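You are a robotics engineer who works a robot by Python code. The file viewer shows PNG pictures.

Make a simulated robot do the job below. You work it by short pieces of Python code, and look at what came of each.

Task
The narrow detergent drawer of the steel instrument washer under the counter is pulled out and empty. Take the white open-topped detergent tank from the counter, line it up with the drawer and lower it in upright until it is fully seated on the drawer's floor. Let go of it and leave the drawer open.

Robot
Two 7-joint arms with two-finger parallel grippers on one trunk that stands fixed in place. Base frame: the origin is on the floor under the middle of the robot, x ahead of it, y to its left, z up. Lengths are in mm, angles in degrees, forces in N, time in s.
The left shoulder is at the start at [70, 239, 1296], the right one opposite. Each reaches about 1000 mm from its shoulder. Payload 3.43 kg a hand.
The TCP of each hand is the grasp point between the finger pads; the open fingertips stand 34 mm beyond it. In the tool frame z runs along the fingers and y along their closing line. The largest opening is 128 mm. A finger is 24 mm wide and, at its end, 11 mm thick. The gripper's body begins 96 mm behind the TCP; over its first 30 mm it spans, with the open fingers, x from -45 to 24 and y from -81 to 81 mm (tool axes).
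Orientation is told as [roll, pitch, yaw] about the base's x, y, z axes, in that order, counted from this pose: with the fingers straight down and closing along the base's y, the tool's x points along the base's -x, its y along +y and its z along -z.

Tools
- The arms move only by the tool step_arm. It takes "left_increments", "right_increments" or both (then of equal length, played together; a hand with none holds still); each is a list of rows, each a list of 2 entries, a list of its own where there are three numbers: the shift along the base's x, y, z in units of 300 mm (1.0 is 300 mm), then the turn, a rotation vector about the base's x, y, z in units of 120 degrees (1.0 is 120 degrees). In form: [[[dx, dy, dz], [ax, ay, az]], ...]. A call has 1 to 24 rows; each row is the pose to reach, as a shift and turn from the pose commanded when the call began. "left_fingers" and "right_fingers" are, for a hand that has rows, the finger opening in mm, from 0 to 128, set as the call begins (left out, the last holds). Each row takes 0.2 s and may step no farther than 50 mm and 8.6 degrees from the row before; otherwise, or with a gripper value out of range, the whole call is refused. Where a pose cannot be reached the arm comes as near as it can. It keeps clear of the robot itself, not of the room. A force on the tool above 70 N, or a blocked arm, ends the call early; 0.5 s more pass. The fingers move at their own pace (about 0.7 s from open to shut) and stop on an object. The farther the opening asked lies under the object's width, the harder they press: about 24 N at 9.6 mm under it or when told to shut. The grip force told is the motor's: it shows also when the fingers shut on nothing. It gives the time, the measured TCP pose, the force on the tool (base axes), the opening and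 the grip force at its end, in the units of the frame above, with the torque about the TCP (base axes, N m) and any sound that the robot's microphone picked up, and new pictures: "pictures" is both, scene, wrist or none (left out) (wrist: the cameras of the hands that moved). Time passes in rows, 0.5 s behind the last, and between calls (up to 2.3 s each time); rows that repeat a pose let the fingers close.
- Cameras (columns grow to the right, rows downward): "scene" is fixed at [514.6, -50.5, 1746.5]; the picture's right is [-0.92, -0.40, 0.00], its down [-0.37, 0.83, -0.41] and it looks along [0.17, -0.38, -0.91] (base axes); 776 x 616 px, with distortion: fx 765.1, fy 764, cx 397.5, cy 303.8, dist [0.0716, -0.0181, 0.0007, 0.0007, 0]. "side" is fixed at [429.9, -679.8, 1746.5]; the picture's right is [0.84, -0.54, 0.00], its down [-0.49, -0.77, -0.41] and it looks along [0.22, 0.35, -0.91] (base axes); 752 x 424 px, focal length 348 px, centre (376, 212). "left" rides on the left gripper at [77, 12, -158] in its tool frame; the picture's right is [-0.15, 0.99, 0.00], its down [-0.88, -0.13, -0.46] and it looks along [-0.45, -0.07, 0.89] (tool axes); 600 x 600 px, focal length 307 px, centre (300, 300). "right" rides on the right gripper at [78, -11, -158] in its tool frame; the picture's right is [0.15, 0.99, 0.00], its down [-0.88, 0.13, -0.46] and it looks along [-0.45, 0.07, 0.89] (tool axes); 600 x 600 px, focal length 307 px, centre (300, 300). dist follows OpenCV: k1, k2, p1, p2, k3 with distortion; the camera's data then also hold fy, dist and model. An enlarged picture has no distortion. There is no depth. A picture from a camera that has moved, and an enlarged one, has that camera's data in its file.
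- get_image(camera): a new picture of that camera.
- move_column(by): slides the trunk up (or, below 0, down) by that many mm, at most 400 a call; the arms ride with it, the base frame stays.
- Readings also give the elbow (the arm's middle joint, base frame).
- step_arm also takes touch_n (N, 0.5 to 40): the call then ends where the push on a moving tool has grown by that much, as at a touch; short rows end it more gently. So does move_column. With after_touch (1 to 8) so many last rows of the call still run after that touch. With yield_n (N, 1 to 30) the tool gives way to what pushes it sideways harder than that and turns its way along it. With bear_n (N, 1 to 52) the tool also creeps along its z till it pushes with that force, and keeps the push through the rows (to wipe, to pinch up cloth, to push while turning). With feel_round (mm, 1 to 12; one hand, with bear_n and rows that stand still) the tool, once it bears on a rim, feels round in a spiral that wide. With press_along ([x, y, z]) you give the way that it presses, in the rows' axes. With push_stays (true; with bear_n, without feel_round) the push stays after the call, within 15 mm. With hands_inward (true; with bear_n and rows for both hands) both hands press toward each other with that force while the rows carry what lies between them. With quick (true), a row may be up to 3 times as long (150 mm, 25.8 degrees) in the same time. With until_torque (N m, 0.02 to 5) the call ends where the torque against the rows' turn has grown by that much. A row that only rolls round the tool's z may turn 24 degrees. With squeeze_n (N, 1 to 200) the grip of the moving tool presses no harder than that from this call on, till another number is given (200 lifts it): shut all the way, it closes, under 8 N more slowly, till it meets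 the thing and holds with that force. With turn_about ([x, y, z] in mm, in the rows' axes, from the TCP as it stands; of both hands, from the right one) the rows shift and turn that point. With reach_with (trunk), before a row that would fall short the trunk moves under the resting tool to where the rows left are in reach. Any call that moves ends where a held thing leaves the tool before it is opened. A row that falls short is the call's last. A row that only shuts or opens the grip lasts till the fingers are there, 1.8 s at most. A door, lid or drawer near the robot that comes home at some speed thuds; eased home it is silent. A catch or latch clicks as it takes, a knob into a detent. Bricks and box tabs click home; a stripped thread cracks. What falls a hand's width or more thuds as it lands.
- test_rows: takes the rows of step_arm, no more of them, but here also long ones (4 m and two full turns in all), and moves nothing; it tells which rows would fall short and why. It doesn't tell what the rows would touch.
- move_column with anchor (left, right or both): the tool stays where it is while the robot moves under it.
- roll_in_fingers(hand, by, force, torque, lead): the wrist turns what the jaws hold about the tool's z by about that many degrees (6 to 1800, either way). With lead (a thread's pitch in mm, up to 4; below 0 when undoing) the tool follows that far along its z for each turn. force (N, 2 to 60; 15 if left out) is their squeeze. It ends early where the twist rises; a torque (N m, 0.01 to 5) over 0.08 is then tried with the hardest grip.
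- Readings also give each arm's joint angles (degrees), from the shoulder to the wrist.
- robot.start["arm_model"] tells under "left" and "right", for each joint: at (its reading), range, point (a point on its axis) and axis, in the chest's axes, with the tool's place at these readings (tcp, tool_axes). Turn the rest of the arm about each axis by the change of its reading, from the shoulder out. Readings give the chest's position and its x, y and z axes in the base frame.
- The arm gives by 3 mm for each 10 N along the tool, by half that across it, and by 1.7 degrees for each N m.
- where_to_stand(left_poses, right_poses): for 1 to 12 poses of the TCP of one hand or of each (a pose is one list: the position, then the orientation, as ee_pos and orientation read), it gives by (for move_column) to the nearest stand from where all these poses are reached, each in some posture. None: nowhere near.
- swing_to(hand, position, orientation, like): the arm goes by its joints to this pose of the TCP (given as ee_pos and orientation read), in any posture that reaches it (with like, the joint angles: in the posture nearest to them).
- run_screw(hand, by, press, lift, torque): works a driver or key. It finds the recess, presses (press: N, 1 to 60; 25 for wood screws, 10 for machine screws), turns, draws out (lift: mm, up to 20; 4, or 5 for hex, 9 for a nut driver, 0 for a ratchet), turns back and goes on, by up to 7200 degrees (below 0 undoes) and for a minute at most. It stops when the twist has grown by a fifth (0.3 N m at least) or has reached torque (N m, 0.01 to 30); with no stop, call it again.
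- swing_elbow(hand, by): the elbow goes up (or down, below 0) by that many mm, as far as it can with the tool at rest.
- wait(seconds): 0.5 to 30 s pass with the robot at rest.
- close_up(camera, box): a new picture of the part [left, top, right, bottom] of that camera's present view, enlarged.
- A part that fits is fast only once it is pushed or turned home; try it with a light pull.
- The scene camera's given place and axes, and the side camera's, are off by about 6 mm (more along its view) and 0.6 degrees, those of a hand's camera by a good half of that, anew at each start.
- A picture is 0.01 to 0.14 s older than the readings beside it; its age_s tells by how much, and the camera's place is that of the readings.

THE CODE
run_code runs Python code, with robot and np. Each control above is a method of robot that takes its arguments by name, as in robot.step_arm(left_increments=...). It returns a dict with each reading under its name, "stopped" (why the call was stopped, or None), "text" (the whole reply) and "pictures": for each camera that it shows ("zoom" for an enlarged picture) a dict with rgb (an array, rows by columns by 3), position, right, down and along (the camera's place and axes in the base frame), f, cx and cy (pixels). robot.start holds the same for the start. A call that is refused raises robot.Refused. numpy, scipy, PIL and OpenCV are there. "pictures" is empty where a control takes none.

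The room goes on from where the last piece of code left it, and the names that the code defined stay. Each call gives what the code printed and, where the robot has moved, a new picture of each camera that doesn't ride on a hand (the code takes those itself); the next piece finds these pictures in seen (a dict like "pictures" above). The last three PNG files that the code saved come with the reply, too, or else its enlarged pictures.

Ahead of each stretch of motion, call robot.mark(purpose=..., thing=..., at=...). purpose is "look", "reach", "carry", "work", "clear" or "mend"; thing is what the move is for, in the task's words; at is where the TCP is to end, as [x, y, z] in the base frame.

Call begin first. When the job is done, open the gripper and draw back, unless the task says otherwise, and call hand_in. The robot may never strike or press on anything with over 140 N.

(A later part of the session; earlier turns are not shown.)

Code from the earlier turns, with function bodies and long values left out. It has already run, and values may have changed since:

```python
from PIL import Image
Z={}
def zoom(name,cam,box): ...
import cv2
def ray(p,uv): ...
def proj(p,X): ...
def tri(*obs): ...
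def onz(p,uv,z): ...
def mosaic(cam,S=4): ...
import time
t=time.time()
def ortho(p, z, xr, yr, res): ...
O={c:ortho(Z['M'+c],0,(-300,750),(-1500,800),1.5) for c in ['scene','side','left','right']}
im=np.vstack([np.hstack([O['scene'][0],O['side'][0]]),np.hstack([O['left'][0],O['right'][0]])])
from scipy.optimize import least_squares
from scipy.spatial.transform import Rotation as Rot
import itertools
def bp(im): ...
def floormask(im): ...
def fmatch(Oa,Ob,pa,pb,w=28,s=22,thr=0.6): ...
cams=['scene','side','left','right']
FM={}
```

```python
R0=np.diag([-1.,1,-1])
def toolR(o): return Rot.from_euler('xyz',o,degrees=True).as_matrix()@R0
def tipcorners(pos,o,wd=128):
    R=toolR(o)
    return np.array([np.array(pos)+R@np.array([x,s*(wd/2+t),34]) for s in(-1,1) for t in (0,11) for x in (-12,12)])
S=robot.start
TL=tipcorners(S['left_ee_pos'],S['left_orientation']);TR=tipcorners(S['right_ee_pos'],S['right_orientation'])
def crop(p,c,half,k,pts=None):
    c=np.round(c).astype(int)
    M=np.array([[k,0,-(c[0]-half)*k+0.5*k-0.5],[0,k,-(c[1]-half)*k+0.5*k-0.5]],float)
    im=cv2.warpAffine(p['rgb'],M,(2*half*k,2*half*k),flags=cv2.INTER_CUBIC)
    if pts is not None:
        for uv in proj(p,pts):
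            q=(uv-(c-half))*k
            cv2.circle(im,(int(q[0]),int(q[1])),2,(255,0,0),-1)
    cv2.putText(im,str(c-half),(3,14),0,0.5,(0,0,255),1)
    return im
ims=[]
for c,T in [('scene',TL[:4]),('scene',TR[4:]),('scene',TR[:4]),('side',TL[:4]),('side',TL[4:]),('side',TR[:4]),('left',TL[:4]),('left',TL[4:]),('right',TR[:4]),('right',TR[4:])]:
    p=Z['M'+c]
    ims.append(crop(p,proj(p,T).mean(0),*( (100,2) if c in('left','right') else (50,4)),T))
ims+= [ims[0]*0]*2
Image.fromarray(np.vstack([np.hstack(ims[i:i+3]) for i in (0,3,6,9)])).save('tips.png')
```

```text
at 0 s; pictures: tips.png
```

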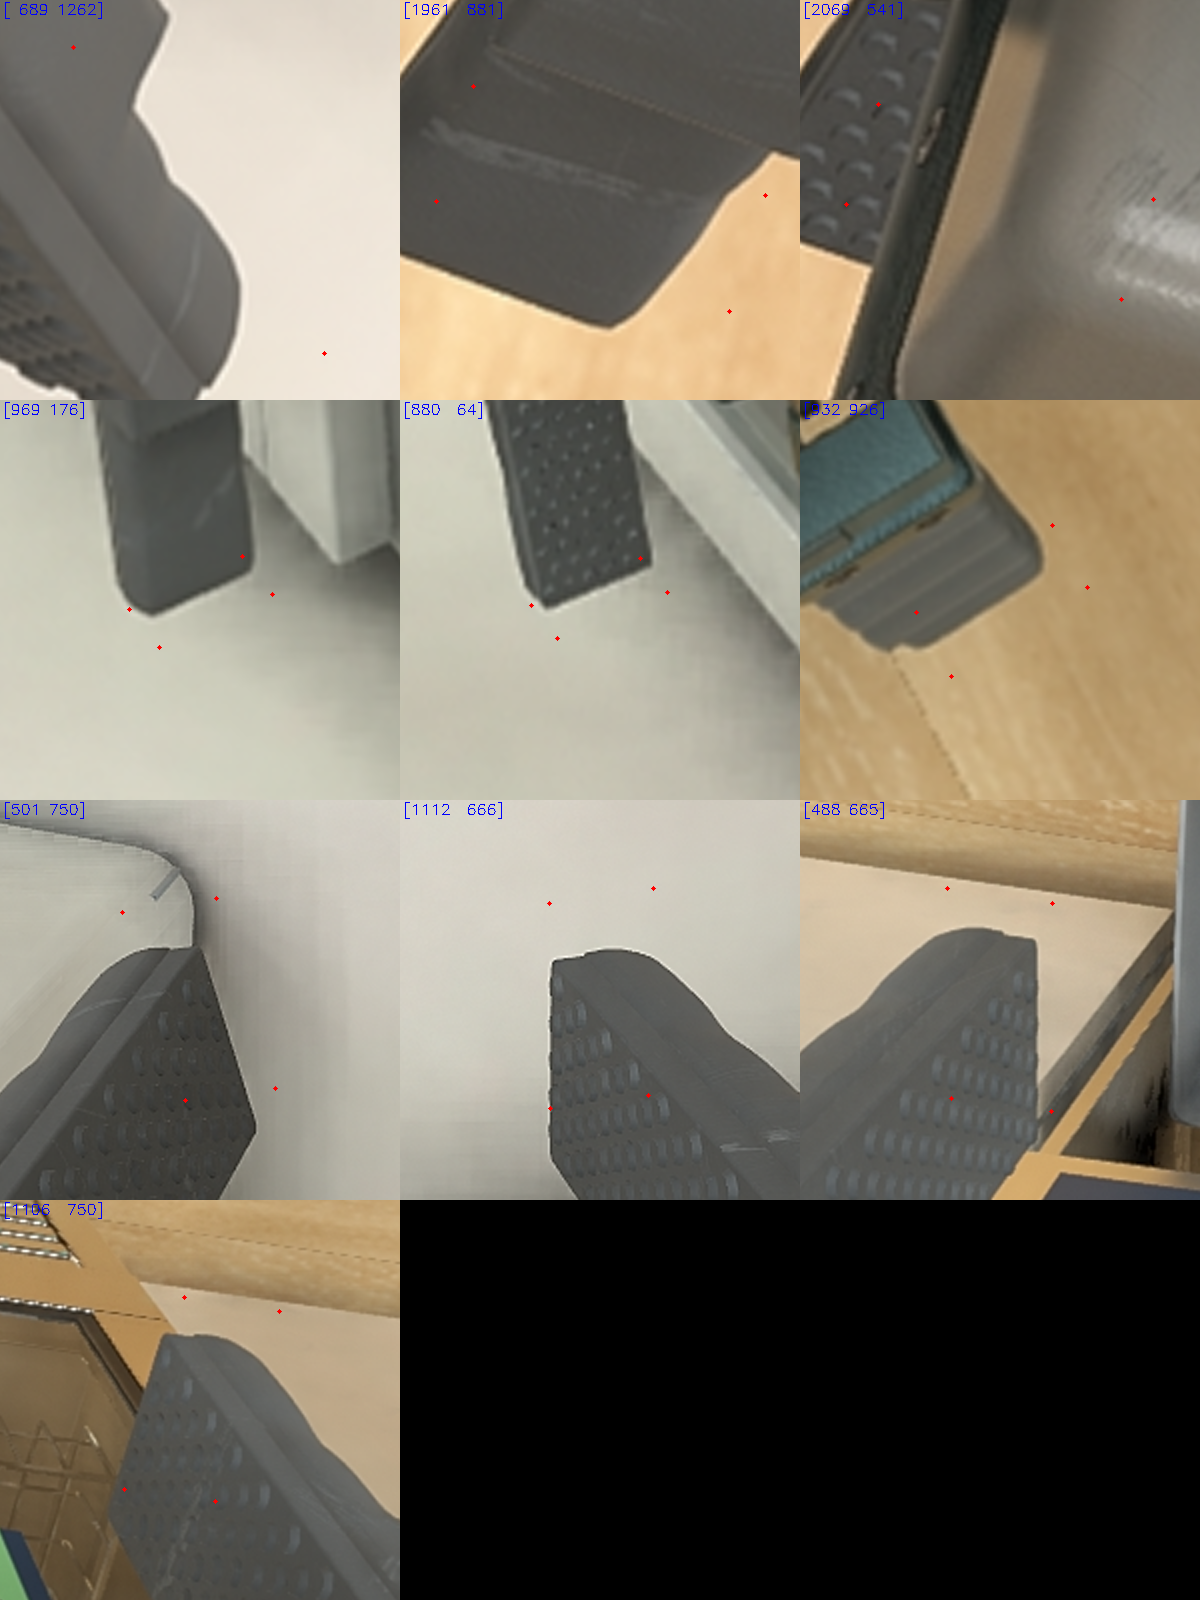

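```python
ks=2328/2156
def sc(u,v): return (u*ks,v*ks)
CAMOF={'sc':'scene','si':'side','l':'left','r':'right'}
def camof(n): return n[1:] if n[0]=='M' else CAMOF[n.split('_')[0]]
def corr(p,c):
    B=np.stack([p['right'],p['down'],p['along']],1)
    u,_,vt=np.linalg.svd(B);B=u@vt
    B2=B@Rot.from_rotvec(np.radians(c[3:6])).as_matrix()
    q=dict(p);q['position']=p['position']+B@c[:3];q['right'],q['down'],q['along']=B2.T
    return q
free=[
 ([('sc_dr',(647,113)),('si_dr',(289,375)),('r_dr',(139,133))],1.5),
 ([('sc_dr',(686,126)),('si_dr',(266,392)),('r_dr',(140,89))],1.5),
 ([('sc_dr',(608,375)),('si_dr',(171,216)),('r_dr',(391,130)),('Mleft',(134,98))],1.5),
 ([('sc_dr',(566,358)),('si_dr',(195,201)),('r_dr',(388,170)),('Mleft',(152,146))],1.5),
 ([('Mleft',(787,567)),('Mscene',sc(822,1488)),('Mside',(1007,431))],3),
 ([('Mleft',(1148,964)),('Mside',(1090,192))],1.5),
 ([('Mleft',(1174,1012)),('Mside',(1085,154))],2.5),
 ([('Mscene',sc(511,123)),('Mside',(1648,517))],1.5),
 ([('Mscene',sc(532,191)),('Mside',(1624,541))],1.5),
 ([('Mscene',sc(628,55)),('Mside',(1704,624))],1.5),
 ([('Mright',(713,904)),('Mside',(1256,912)),('Mleft',(180,607)),('Mscene',sc(1260,745))],3),
]
poses={'L':(np.array(S['left_ee_pos']),toolR(S['left_orientation'])),'R':(np.array(S['right_ee_pos']),toolR(S['right_orientation']))}
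rob=[('Mleft','L','pad',1,-1,(601,823.5)),('Mleft','L','pad',-1,-1,(629,915)),('Mleft','L','pad',1,1,(1188.5,747)),('Mleft','L','pad',-1,1,(1187,844.5)),
('Mright','R','pad',1,-1,(606,735)),('Mright','R','pad',-1,-1,(606.5,836.5)),('Mright','R','pad',1,1,(1187.5,817.5)),('Mright','R','pad',-1,1,(1159.5,907.5)),
('Mside','L','pad',1,1,(916.5,116)),('Mside','L','pad',-1,1,(943,105.3)),('Mscene','R','pad',-1,-1,sc(1902,550)),('Mscene','L','pad',1,-1,sc(679,1268))]
for n,h,L in [('Mleft','L',[(207,1326),(487,1298),(1221,1227),(1546,1196)]),('Mright','R',[(238,1148),(556,1183),(1275,1261),(1550,1292)]),('Mscene','L',[sc(584,1183),sc(526,1290),sc(373,1571)])]:
    for (a,s),uv in zip([(1,-1),(0,-1),(0,1),(1,1)],L): rob.append((n,h,'scr',a,s,uv))
def rays(p,uv):
    d=p['along']+((uv[:,0]-p['cx'])/p['f'])[:,None]*p['right']+((uv[:,1]-p['cy'])/p['f'])[:,None]*p['down'];return d
def resid(x,verbose=False):
    C={c:x[6*i:6*i+6] for i,c in enumerate(cams)};g=x[24:]
    r=[]
    for c in cams:
        k=1 if c in('scene','side') else .55
        r+=list(C[c]/(k*np.array([3.5,3.5,6,.35,.35,.35])))
    a,zt,sx,y1,y2,sz,fz=g
    r+=[(a-11.7)/.7,(zt-33.5)/.7,(sx-24)/2,(sz+103)/20,fz/1.5]
    Q={n:corr(Z[n],C[camof(n)]) for n in ['Mscene','Mside','Mleft','Mright','sc_dr','si_dr','r_dr']}
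    for (ca,cb),m in FM.items():
        P=[]
        for c,k in((ca,0),(cb,1)):
            q=Q['M'+c];d=rays(q,np.array([t[k] for t in m]));P.append(q['position']+d*((fz-q['position'][2])/d[:,2])[:,None])
        e=(P[0]-P[1])[:,:2];r+=list(e.ravel()/1.0)
        if verbose: print(ca,cb,np.median(np.abs(e),0))
    for obs,s in free:
        A=np.zeros((3,3));b=np.zeros(3)
        for n,uv in obs:
            o,d=ray(Q[n],uv);M=np.eye(3)-np.outer(d,d);A+=M;b+=M@o
        X=np.linalg.solve(A,b)
        e=np.concatenate([proj(Q[n],X)[0]-uv for n,uv in obs]);r+=list(e/s)
        if verbose: print(X,e)
    for n,h,k,i,s,uv in rob:
        t=np.array([i*a,s*64,zt]) if k=='pad' else np.array([sx,s*(y2 if i else y1),sz])
        e=proj(Q[n],poses[h][0]+poses[h][1]@t)[0]-uv;r+=list(e/2.)
        if verbose: print(n,h,k,e)
    return np.array(r)
x0=np.r_[np.zeros(24),12,33,24,30,60,-103,0]
sol=least_squares(resid,x0,loss='soft_l1')
resid(sol.x,True)
CC={c:sol.x[6*i:6*i+6] for i,c in enumerate(cams)};print(CC,sol.x[24:])
```

```text
scene side [0.07 0.08]
scene left [0.08 0.12]
scene right [0.04 0.07]
side left [0.05 0.07]
side right [0.05 0.08]
left right [0.06 0.09]
[ 356.86 -718.83  561.43] [-0.37 -1.57  0.65 -0.4   1.27 -1.74]
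[ 331.69 -719.47  559.81] [ 0.31  0.56 -0.3   0.35 -0.24  1.03]
[ 331.2  -547.93  559.51] [-0.8   0.95  0.56  0.48  0.7   0.05 -1.38 -0.84]
[ 356.74 -547.99  560.12] [-1.12  0.81  0.42 -0.07 -0.66  0.26 -1.07 -1.95]
[ 651.82 -119.49  909.35] [-0.23  3.14 -0.68 -0.09 -1.53  0.65]
[838.3   25.95 993.37] [ 0.2   0.74 -0.23  0.3 ]
[ 834.27   26.12 1039.42] [ 0.41  1.25 -0.33  0.52]
[ 987.78 -548.43 1059.84] [ 0.21  0.2   0.13 -0.08]
[ 987.53 -546.91 1020.96] [ 0.15  0.14  0.09 -0.06]
[ 988.61 -633.52 1019.63] [-1.35 -1.35 -0.91  0.53]
[ 643.62 -600.94  664.42] [-0.23 -0.24  0.75 -0.12 -2.03 -0.1  -0.67  3.01]
Mleft L pad [ 0.73 -0.17]
Mleft L pad [1.17 0.21]
Mleft L pad [-0.67  0.02]
Mleft L pad [0.38 2.08]
Mright R pad [0.38 0.71]
Mright R pad [ 0.02 -1.54]
Mright R pad [-0.1  -1.86]
Mright R pad [-0.25 -0.26]
Mside L pad [ 0.09 -0.97]
Mside L pad [ 0.25 -1.38]
Mscene R pad [ 1.83 -0.19]
Mscene L pad [-0.88  2.91]
Mleft L scr [-0.04 -1.35]
Mleft L scr [-0.16 -0.23]
Mleft L scr [-0.14  0.27]
Mleft L scr [-0.01  0.04]
Mright R scr [0.12 2.3 ]
Mright R scr [-0.43  1.1 ]
Mright R scr [ 0.07 -0.3 ]
Mright R scr [ 0.44 -1.98]
Mscene L scr [ 0.11 -0.29]
Mscene L scr [ 0.05 -0.52]
Mscene L scr [ 0.58 -1.04]
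{'scene': array([ 1.41, -1.46,  8.45,  0.16,  0.65,  0.4 ]), 'side': array([ 1.46,  3.3 ,  1.59, -0.03,  0.21, -0.37]), 'left': array([ 0.85, -5.98,  2.33, -0.13,  0.04, -0.52]), 'right': array([ 2.31, -2.78, -1.61,  0.07, -0.11,  0.07])} [  11.61   33.28   22.43   29.19   53.17 -103.73    0.56]
at 0 s; pictures: none, as the robot has not moved
```

```python
ZR=dict(Z)
Z={n:corr(p,CC[camof(n)]) for n,p in ZR.items()}
def zoom(name,cam,box,save=True):
    p=corr(robot.close_up(camera=cam,box=box)['pictures']['zoom'],CC[cam]);Z[name]=p
    if save: Image.fromarray(p['rgb']).save(name+'.png')
    return p
print(tri(('sc_tank',(415,456)),('si_tank',(235,117))))
print(tri(('sc_tank',(605,266)),('si_tank',(279,256)),('l_tank',(62,205))))
print(tri(('sc_tank',(320,41)),('si_tank',(540,202))))
print(tri(('sc_tank',(131,204)),('si_tank',(487,69))))
print(tri(('sc_dr',(532,271)),('si_dr',(296,338)),('Mleft',(187,249))))
print(tri(('sc_dr',(470,454)),('si_dr',(228,216)),('r_dr',(397,167)),('Mleft',(329,224))))
def grid(o,step=20):
    im,xs,ys=o;im=im.copy()
    for x in range(int(np.ceil(xs[-1]/step))*step,int(xs[0])+1,step):
        i=int(round((xs[0]-x)/(xs[0]-xs[1])));cv2.putText(im,str(x),(0,i+4),0,0.35,(255,0,0),1)
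        for y in range(int(np.ceil(ys[-1]/step))*step,int(ys[0])+1,step):
            j=int(round((ys[0]-y)/(ys[0]-ys[1])));cv2.circle(im,(j,i),1,(255,0,0),-1);cv2.putText(im,str(y),(j-16,10),0,0.35,(255,0,0),1)
    return im
im=np.hstack([grid(ortho(Z[n],1066,(680,940),(-420,-200),0.33)) for n in ['sc_tank','si_tank','l_tank']])
Image.fromarray(im).save('a.png')
```

```text
(array([ 739.9, -239.8, 1071.2]), [0.1, 0.1])
(array([ 704.7, -348.6, 1072.4]), [0.8, 1.3, 0.6])
(array([ 874.6, -403.5, 1069.3]), [0.8, 0.8])
(array([ 911.3, -296.6, 1068.8]), [1.2, 1.2])
(array([ 364.5, -699.4,  323.3]), [1.0, 1.6, 2.4])
(array([ 365.4, -553.6,  332.4]), [0.8, 1.5, 1.5, 1.1])
at 0 s; pictures: none, as the robot has not moved
```

View /workdir/runs/start0/a.png

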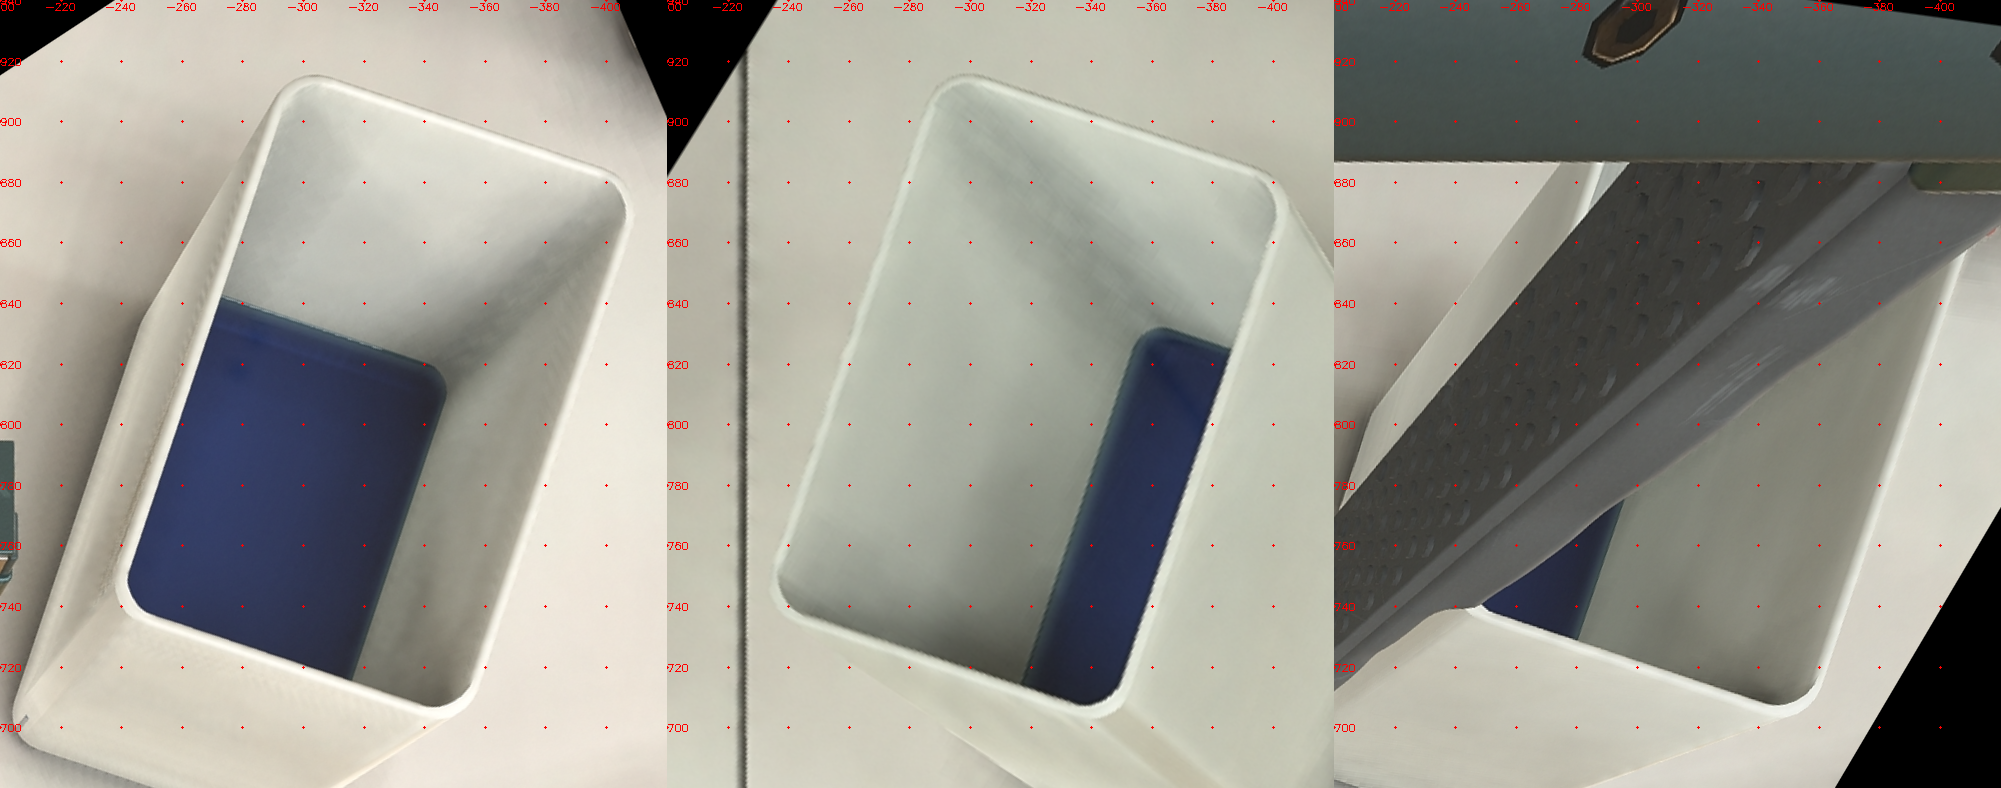

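```python
def plane(p,c,ex,ey,hx,hy,res):
    xs=np.arange(hx,-hx-1e-6,-res);ys=np.arange(hy,-hy-1e-6,-res)
    X,Y=np.meshgrid(xs,ys,indexing='ij')
    P=np.array(c)+X.ravel()[:,None]*ex+Y.ravel()[:,None]*ey
    uv=(proj(p,P)-0.5).reshape(X.shape+(2,)).astype(np.float32)
    return cv2.remap(p['rgb'],uv[...,0],uv[...,1],cv2.INTER_CUBIC),xs,ys
def axes(yaw):
    a=np.radians(yaw);return np.array([np.cos(a),np.sin(a),0]),np.array([-np.sin(a),np.cos(a),0])
ex,ey=axes(-17.9)
im=np.hstack([grid(plane(Z[n],[807.5,-322,1070.5],ex,ey,110,80,0.25),10) for n in ['sc_tank','si_tank','l_tank']])
Image.fromarray(im).resize((1800,825)).save('a.png')
im=np.hstack([grid(plane(Z[n],[807.5,-322,910],ex,ey,110,80,0.25),10) for n in ['sc_tank','si_tank','l_tank']])
Image.fromarray(im).resize((1800,825)).save('b.png')
im=np.hstack([grid(ortho(Z[n],328,(330,800),(-730,-520),0.5)) for n in ['sc_dr','si_dr','r_dr','Mleft']])
Image.fromarray(im).save('c.png')
```

```text
at 0 s; pictures: a.png, b.png, c.png
```

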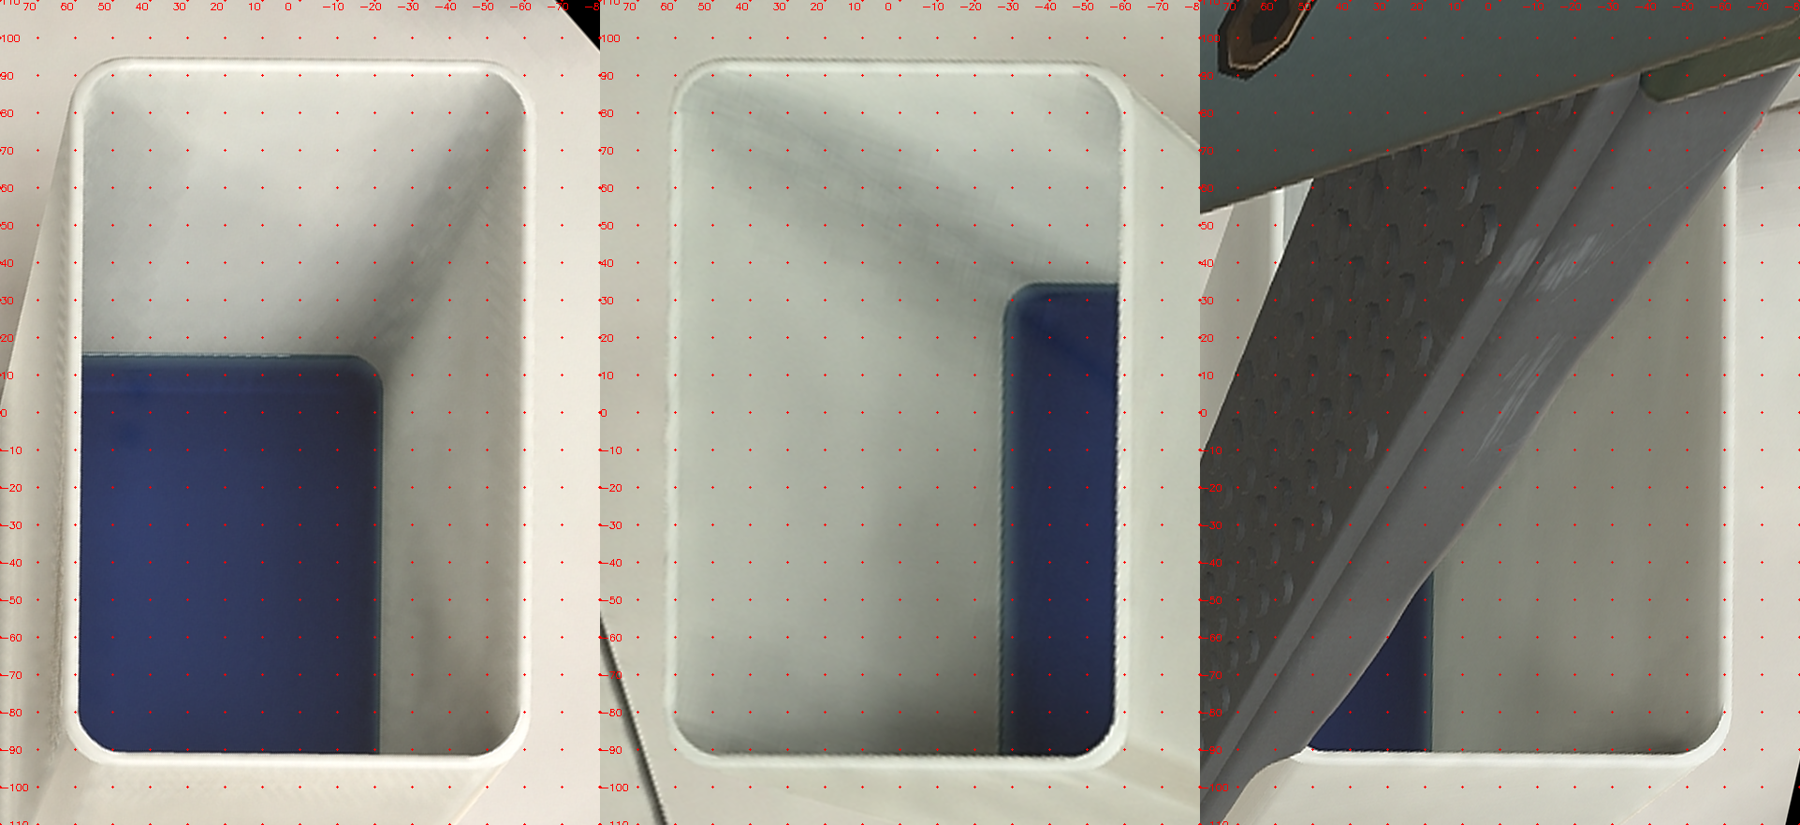

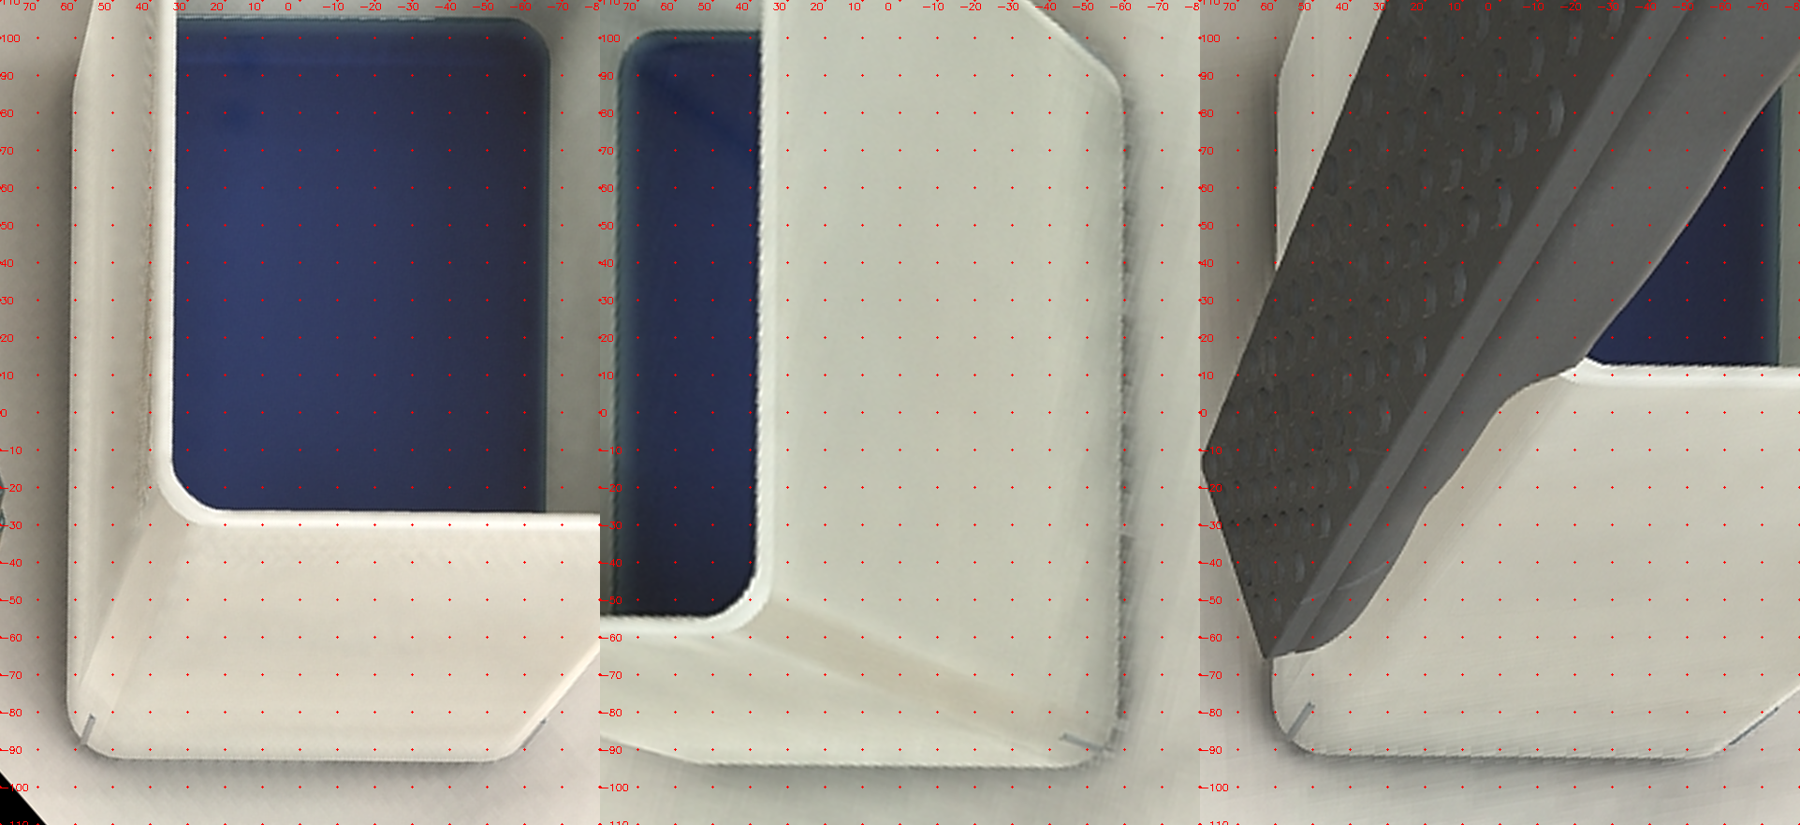

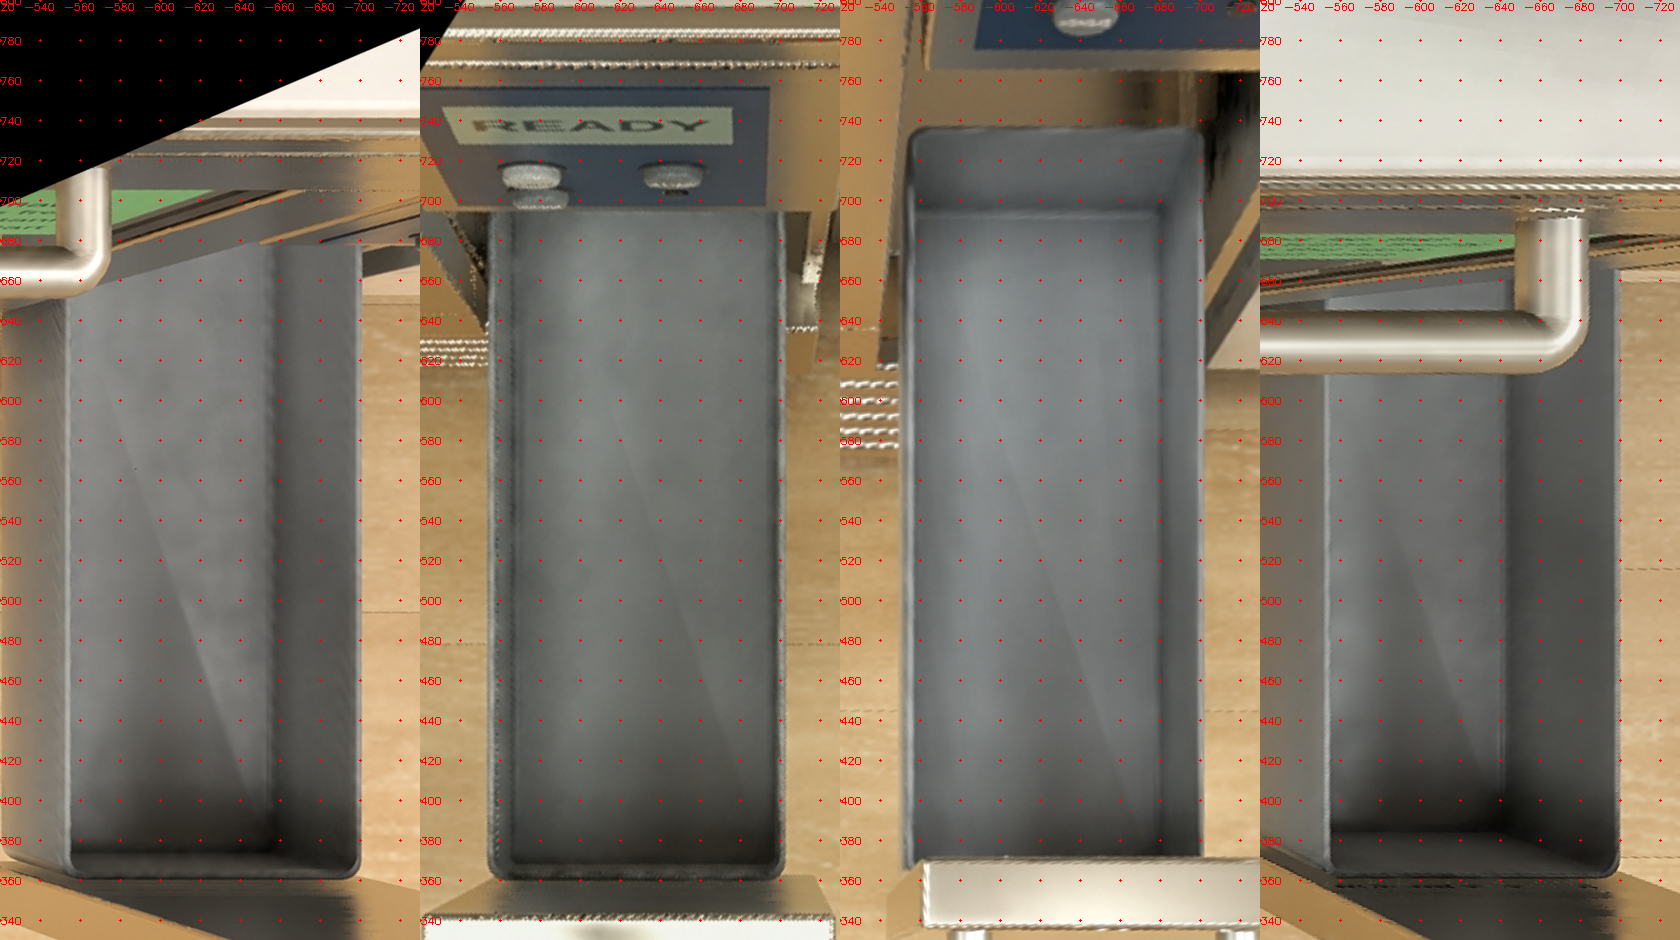

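```python
g=[807.5,-322.3,1055,0,0,-18.3];g2=[807.5,-322.3,1130,0,0,-18.3];s=[502,-627,376,0,0,0];s2=[502,-627,1100,0,0,0]
for P in ([g],[g,g2],[s],[g,g2,s],[g,g2,s2,s]):
    print(robot.where_to_stand(right_poses=P)['text'])
p0=np.array(S['right_ee_pos'])
def row(P): return [list((np.array(P[:3])-p0)/300),[0,0,P[5]/120]]
print(robot.test_rows(right_increments=[row(g2),row(g),row(g2),row(s2),row([502,-627,700,0,0,0]),row([502,-627,600,0,0,0]),row([502,-627,560,0,0,0]),row(s)])['text'])
im=np.hstack([grid(ortho(Z[n],232,(330,800),(-730,-520),0.5)) for n in ['sc_dr','si_dr','r_dr','Mleft']])
Image.fromarray(im).save('c.png')
```

```text
by: None
by: None
by: -500.0
by: None
by: None
right hand would fall short: row 8 (row 8: the arm is stretched; short by 178.0 mm and 0.0 degrees; the last pose is in reach with the trunk moved by -300.0 mm; with reach_with the robot looks for a place from which the rows are in reach)
at 0 s; pictures: scene, side, c.png
```

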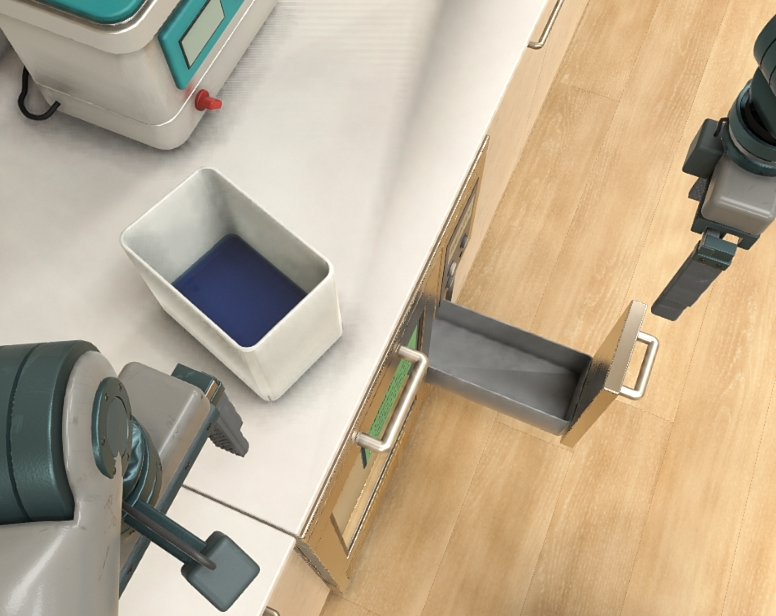

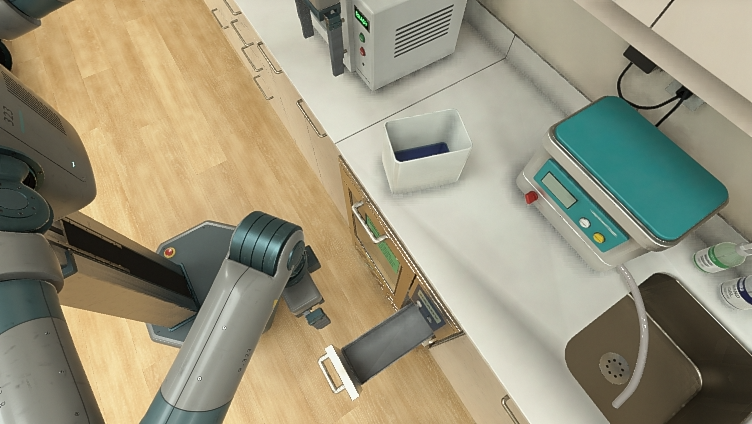

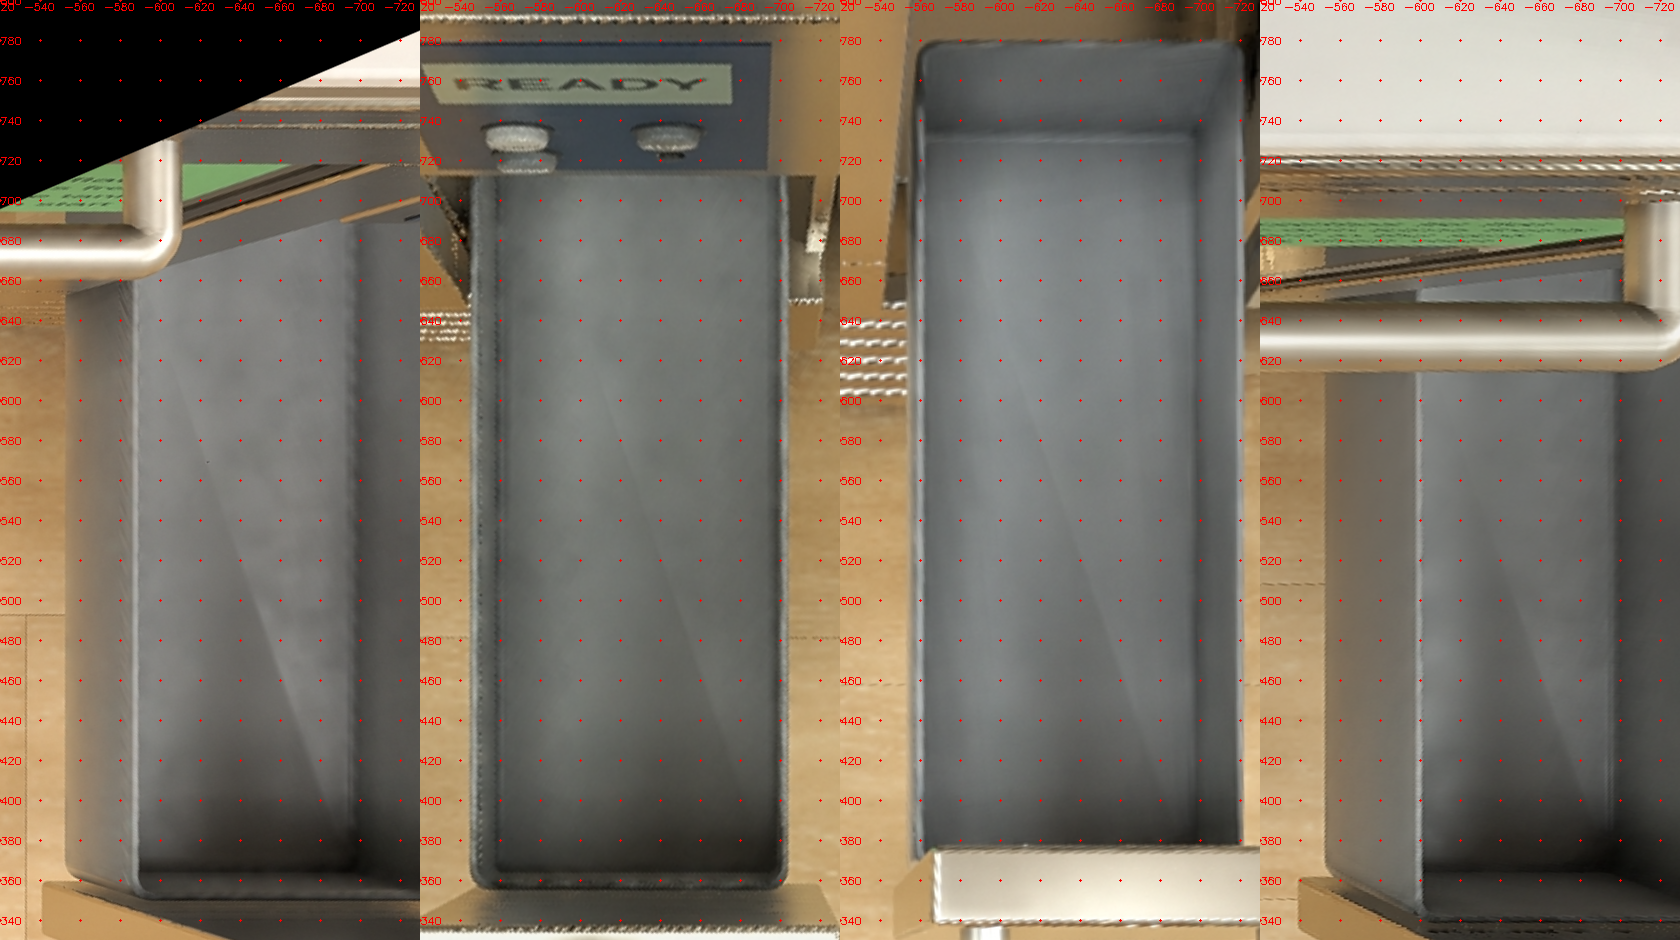

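```python
AM=S['arm_model'];CP=np.array(S['chest position']);CA=np.array(S['chest axes']).T
def fk(h,q,dz=0):
    m=AM[h];R=np.eye(3);t=np.zeros(3);pts=[]
    for a0,p,ax,a in zip(m['at'],m['point'],m['axis'],q):
        p=np.array(p);ax=np.array(ax)/np.linalg.norm(ax);pts.append(R@p+t)
        Ri=Rot.from_rotvec(ax*np.radians(a-a0)).as_matrix()
        t=t+R@(p-Ri@p);R=R@Ri
    pts.append(R@np.array(m['tcp'])+t)
    return (CA@np.array(pts).T).T+CP+[0,0,dz],CA@R@np.array(m['tool_axes']).T
def ik(h,P,q0,dz=0):
    Rt=toolR(P[3:]);rg=np.array(AM[h]['range'])
    def f(q):
        p,R=fk(h,q,dz)
        return np.r_[p[-1]-P[:3],5*np.degrees(Rot.from_matrix(R@Rt.T).as_rotvec()),0.01*(q-q0)]
    s=least_squares(f,q0,bounds=(rg[:,0],rg[:,1]));p,_=fk(h,s.x,dz)
    return s.x,np.linalg.norm(s.fun[:6]).round(1),p[3],np.linalg.norm(p[5]-p[1]).round()
q0=np.array(S['right_joint angles'])
print(fk('right',q0)[0])
for e in (2,10,20,30,40,50,60):
    q=q0.copy();q[3]=e;p,_=fk('right',q);print(e,np.linalg.norm(p[5]-p[1]))
for pit in (0,-4,-8):
    for z in (1055,1125):
        print(pit,z,ik('right',np.array([807.5,-322.3,z,0,pit,-18.3]),q0))
for dz in(-200,-230,-260,-300,-350):
    print(dz,ik('right',np.array(s),q0,dz))
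print(tri(('Mleft',(340,545)),('Mscene',sc(1172,997)),('Mright',(1008,997))),tri(('Mleft',(545,515)),('Mscene',sc(1068,1240)),('Mright',(1208,1020))))
```

```text
[[  70.64 -163.33 1297.9 ]
 [  70.61 -239.43 1297.92]
 [  70.76 -367.93 1297.43]
 [ 103.35 -667.85 1301.85]
 [ 208.24 -630.63 1319.08]
 [ 390.59 -495.63 1349.34]
 [ 390.75 -495.7  1294.34]
 [ 391.29 -495.96 1113.33]]
2 766.1613589514831
10 767.955614678558
20 765.0124875433379
30 756.3311205604411
40 741.9805029773894
50 722.0750001447641
60 696.7739586411268
0 1055 (array([  79.15,   20.97,  -54.07,   40.22,   58.49, -101.68,   30.96]), np.float64(0.0), array([ 476.37, -368.21, 1239.6 ]), np.float64(742.0))
0 1125 (array([  84.99,   20.38,  -54.17,   38.65,   59.45, -106.54,   30.48]), np.float64(0.0), array([ 481.5 , -363.97, 1281.09]), np.float64(744.0))
-4 1055 (array([  76.82,   23.6 ,  -53.27,   48.46,   57.04, -100.75,   34.81]), np.float64(0.0), array([ 467.49, -387.08, 1225.02]), np.float64(726.0))
-4 1125 (array([  82.68,   23.12,  -53.29,   47.22,   58.4 , -105.74,   34.44]), np.float64(0.0), array([ 474.06, -383.72, 1265.77]), np.float64(728.0))
-8 1055 (array([ 74.77,  25.66, -52.55,  55.23,  55.15, -99.54,  37.9 ]), np.float64(0.0), array([ 459.22, -401.73, 1212.64]), np.float64(710.0))
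-8 1125 (array([  80.68,   25.26,  -52.53,   54.21,   56.85, -104.62,   37.55]), np.float64(0.0), array([ 467.04, -398.95, 1252.97]), np.float64(712.0))
-200 (array([ 30.68,  40.47, -44.06,  29.8 ,  67.94, -54.65, -21.63]), np.float64(0.0), array([ 264.51, -500.3 ,  816.87]), np.float64(757.0))
-230 (array([ 27.67,  45.77, -43.63,  42.42,  66.35, -58.35, -13.91]), np.float64(0.0), array([ 237.71, -530.78,  799.9 ]), np.float64(738.0))
-260 (array([ 25.99,  49.75, -42.75,  51.12,  65.71, -61.53,  -9.03]), np.float64(0.0), array([ 220.75, -552.18,  784.38]), np.float64(720.0))
-300 (array([ 24.64,  54.17, -41.3 ,  60.07,  65.68, -65.43,  -4.42]), np.float64(0.0), array([ 204.62, -574.23,  764.28]), np.float64(697.0))
-350 (array([ 23.84,  58.88, -39.3 ,  68.81,  66.52, -70.01,  -0.28]), np.float64(0.0), array([ 190.25, -595.57,  739.39]), np.float64(670.0))
(array([ 617.5, -397.5,  783.6]), [2.1, 2.0, 0.2]) (array([ 616.7, -270.2,  784.6]), [0.2, 1.2, 1.1])
at 0 s; pictures: none, as the robot has not moved
```

```python
print(onz('Mside',(1518,175),910))
for z in (1350,1400,1450,1500,1550): print(z,onz('Mside',(1952,85),z),onz('Mside',(1900,135),z))
from scipy.interpolate import CubicSpline
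cmd={'right':np.array([394.9,-498.5,1108.8,0,0,0.]),'left':np.array([679.6,-70.3,1208.7,0,0,0.])}
def smooth(n,acc=0.3):
    t=np.linspace(0,1,401);v=np.minimum(1,np.minimum(t,1-t)/acc);v=np.sin(v*np.pi/2)
    s=np.cumsum(v);s/=s[-1];return np.interp(np.arange(1,n+1)/n,t,s)
def bez(ctrl,n,acc=0.3):
    from math import comb
    ctrl=np.array(ctrl,float);k=len(ctrl)-1;u=np.linspace(0,1,500)
    P=sum(comb(k,i)*(u**i*(1-u)**(k-i))[:,None]*ctrl[i] for i in range(k+1))
    L=np.r_[0,np.cumsum(np.linalg.norm(np.diff(P[:,:3],axis=0),axis=1))];s=smooth(n,acc)*L[-1]
    return np.stack([np.interp(s,L,P[:,j]) for j in range(6)],1)
def torows(P,c):
    Rc=Rot.from_euler('xyz',c[3:],degrees=True)
    return [[[float(v) for v in (p[:3]-c[:3])/300],[float(v) for v in np.degrees((Rot.from_euler('xyz',p[3:],degrees=True)*Rc.inv()).as_rotvec())/120]] for p in P]
hov=np.array([807.5,-322.3,1118,0,0,-18.3])
P=bez([cmd['right'],[530,-440,1150,0,0,-7],[780,-325,1160,0,0,-18.3],hov],14)
print(P,np.linalg.norm(np.diff(P[:,:3],axis=0),axis=1))
print(robot.test_rows(right_increments=torows(P,cmd['right']))['text'])
```

```text
[1297.2 -122.   910. ]
1350 [1087.4 -492.2 1350. ] [1032.4 -503.3 1350. ]
1400 [1003.9 -516.4 1400. ] [ 955.9 -526.1 1400. ]
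1450 [ 920.4 -540.5 1450. ] [ 879.3 -548.9 1450. ]
1500 [ 836.9 -564.7 1500. ] [ 802.8 -571.6 1500. ]
1550 [ 753.4 -588.9 1550. ] [ 726.3 -594.4 1550. ]
[[ 401.97 -495.43 1110.9     0.      0.     -0.37]
 [ 421.84 -486.76 1116.24    0.      0.     -1.38]
 [ 451.92 -473.52 1123.09    0.      0.     -2.88]
 [ 488.15 -457.48 1129.79    0.      0.     -4.64]
 [ 525.98 -440.67 1135.35    0.      0.     -6.45]
 [ 563.95 -423.8  1139.65    0.      0.     -8.24]
 [ 602.04 -406.91 1142.73    0.      0.     -9.99]
 [ 640.22 -390.06 1144.56    0.      0.    -11.72]
 [ 678.49 -373.32 1144.96    0.      0.    -13.41]
 [ 716.82 -356.82 1143.54    0.      0.    -15.05]
 [ 753.58 -341.45 1139.59    0.      0.    -16.55]
 [ 783.81 -329.57 1132.63    0.      0.    -17.68]
 [ 802.47 -323.33 1123.35    0.      0.    -18.23]
 [ 807.5  -322.3  1118.      0.      0.    -18.3 ]] [22.32 33.58 40.18 41.77 41.77 41.77 41.77 41.77 41.76 40.03 33.22 21.75
  7.42]
every row is in reach
at 0 s; pictures: scene, side
```

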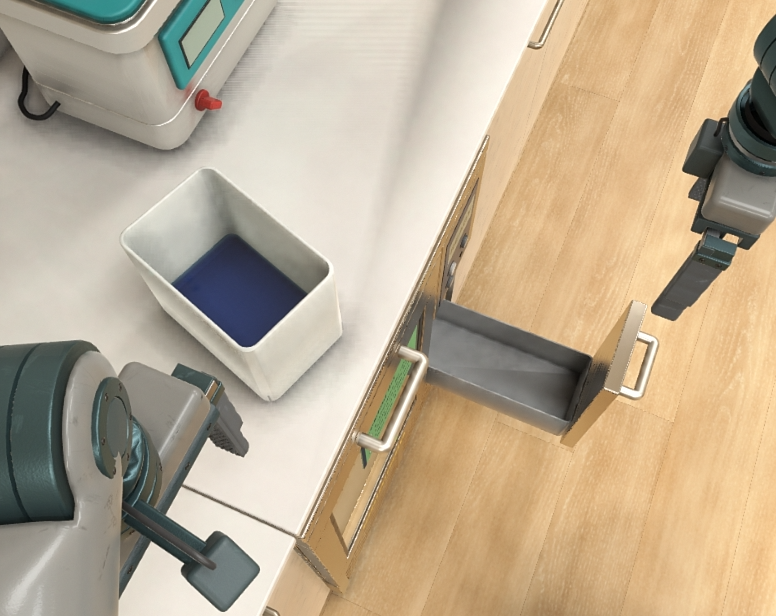

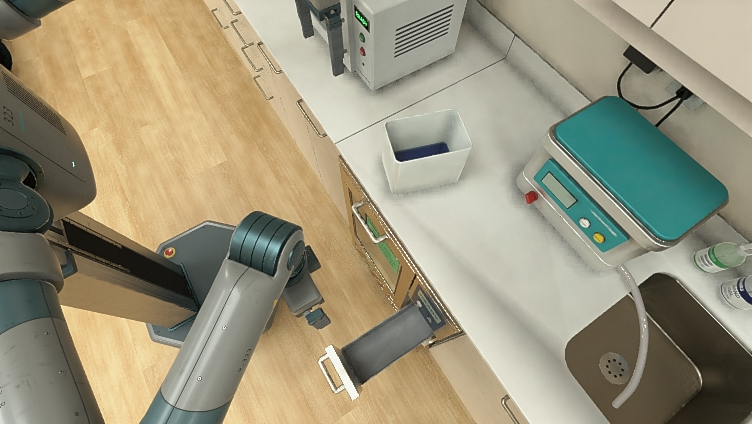

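```python
def show(r,h='right'):
    print({k:r[k] for k in ['stopped','clock',h+'_ee_pos',h+'_orientation',h+'_ft_force',h+'_wrist_torque',h+'_grip_width',h+'_grip_force',h+'_joint angles',h+'_elbow','chest position'] if k in r})
robot.mark(purpose='reach',thing='white detergent tank',at=[807.5,-322.3,1055])
r=robot.step_arm(right_increments=torows(P,cmd['right']),right_fingers=128,pictures='wrist');cmd['right']=hov.copy()
print(r['text'])
Z['r_h']=corr(r['pictures']['right'],CC['right'])
p=zoom('r_h2','right',[130,100,470,440])
```

```text
clock: 4.1
left_ee_pos: [679.6, -70.3, 1208.7]
left_orientation: [0.1, 0.1, 0.0]
left_ft_force: [-0.2, -0.1, -0.3]
left_wrist_torque: [0.03, 0.0, 0.03]
left_grip_width: 128.1
left_grip_force: 0.1
left_joint angles: [98.3, -0.2, -78.0, 61.3, 91.5, -104.4, 62.5]
left_elbow: [494.5, 205.6, 1366.3]
right_ee_pos: [805.5, -322.7, 1118.4]
right_orientation: [0.0, 0.1, -18.5]
right_ft_force: [-0.4, -0.5, -0.1]
right_wrist_torque: [-0.01, 0.02, 0.01]
right_grip_width: 128.0
right_grip_force: 0.0
right_joint angles: [90.9, 24.9, -77.4, 43.3, 80.9, -99.2, 36.1]
right_elbow: [474.0, -393.2, 1312.1]
right joints allow a turn about the tool's z of: [140.0, -200.0]
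trunk travel left (down, up): [-776.0, 164.0]
chest position: [5.6, -2.0, 1295.3]
chest axes: [[1.0, 0.0001, -0.0053], [0.0, 1.0, 0.0013], [0.0053, -0.0013, 1.0]]
at 4 s; pictures: scene, side, r_h2.png
```

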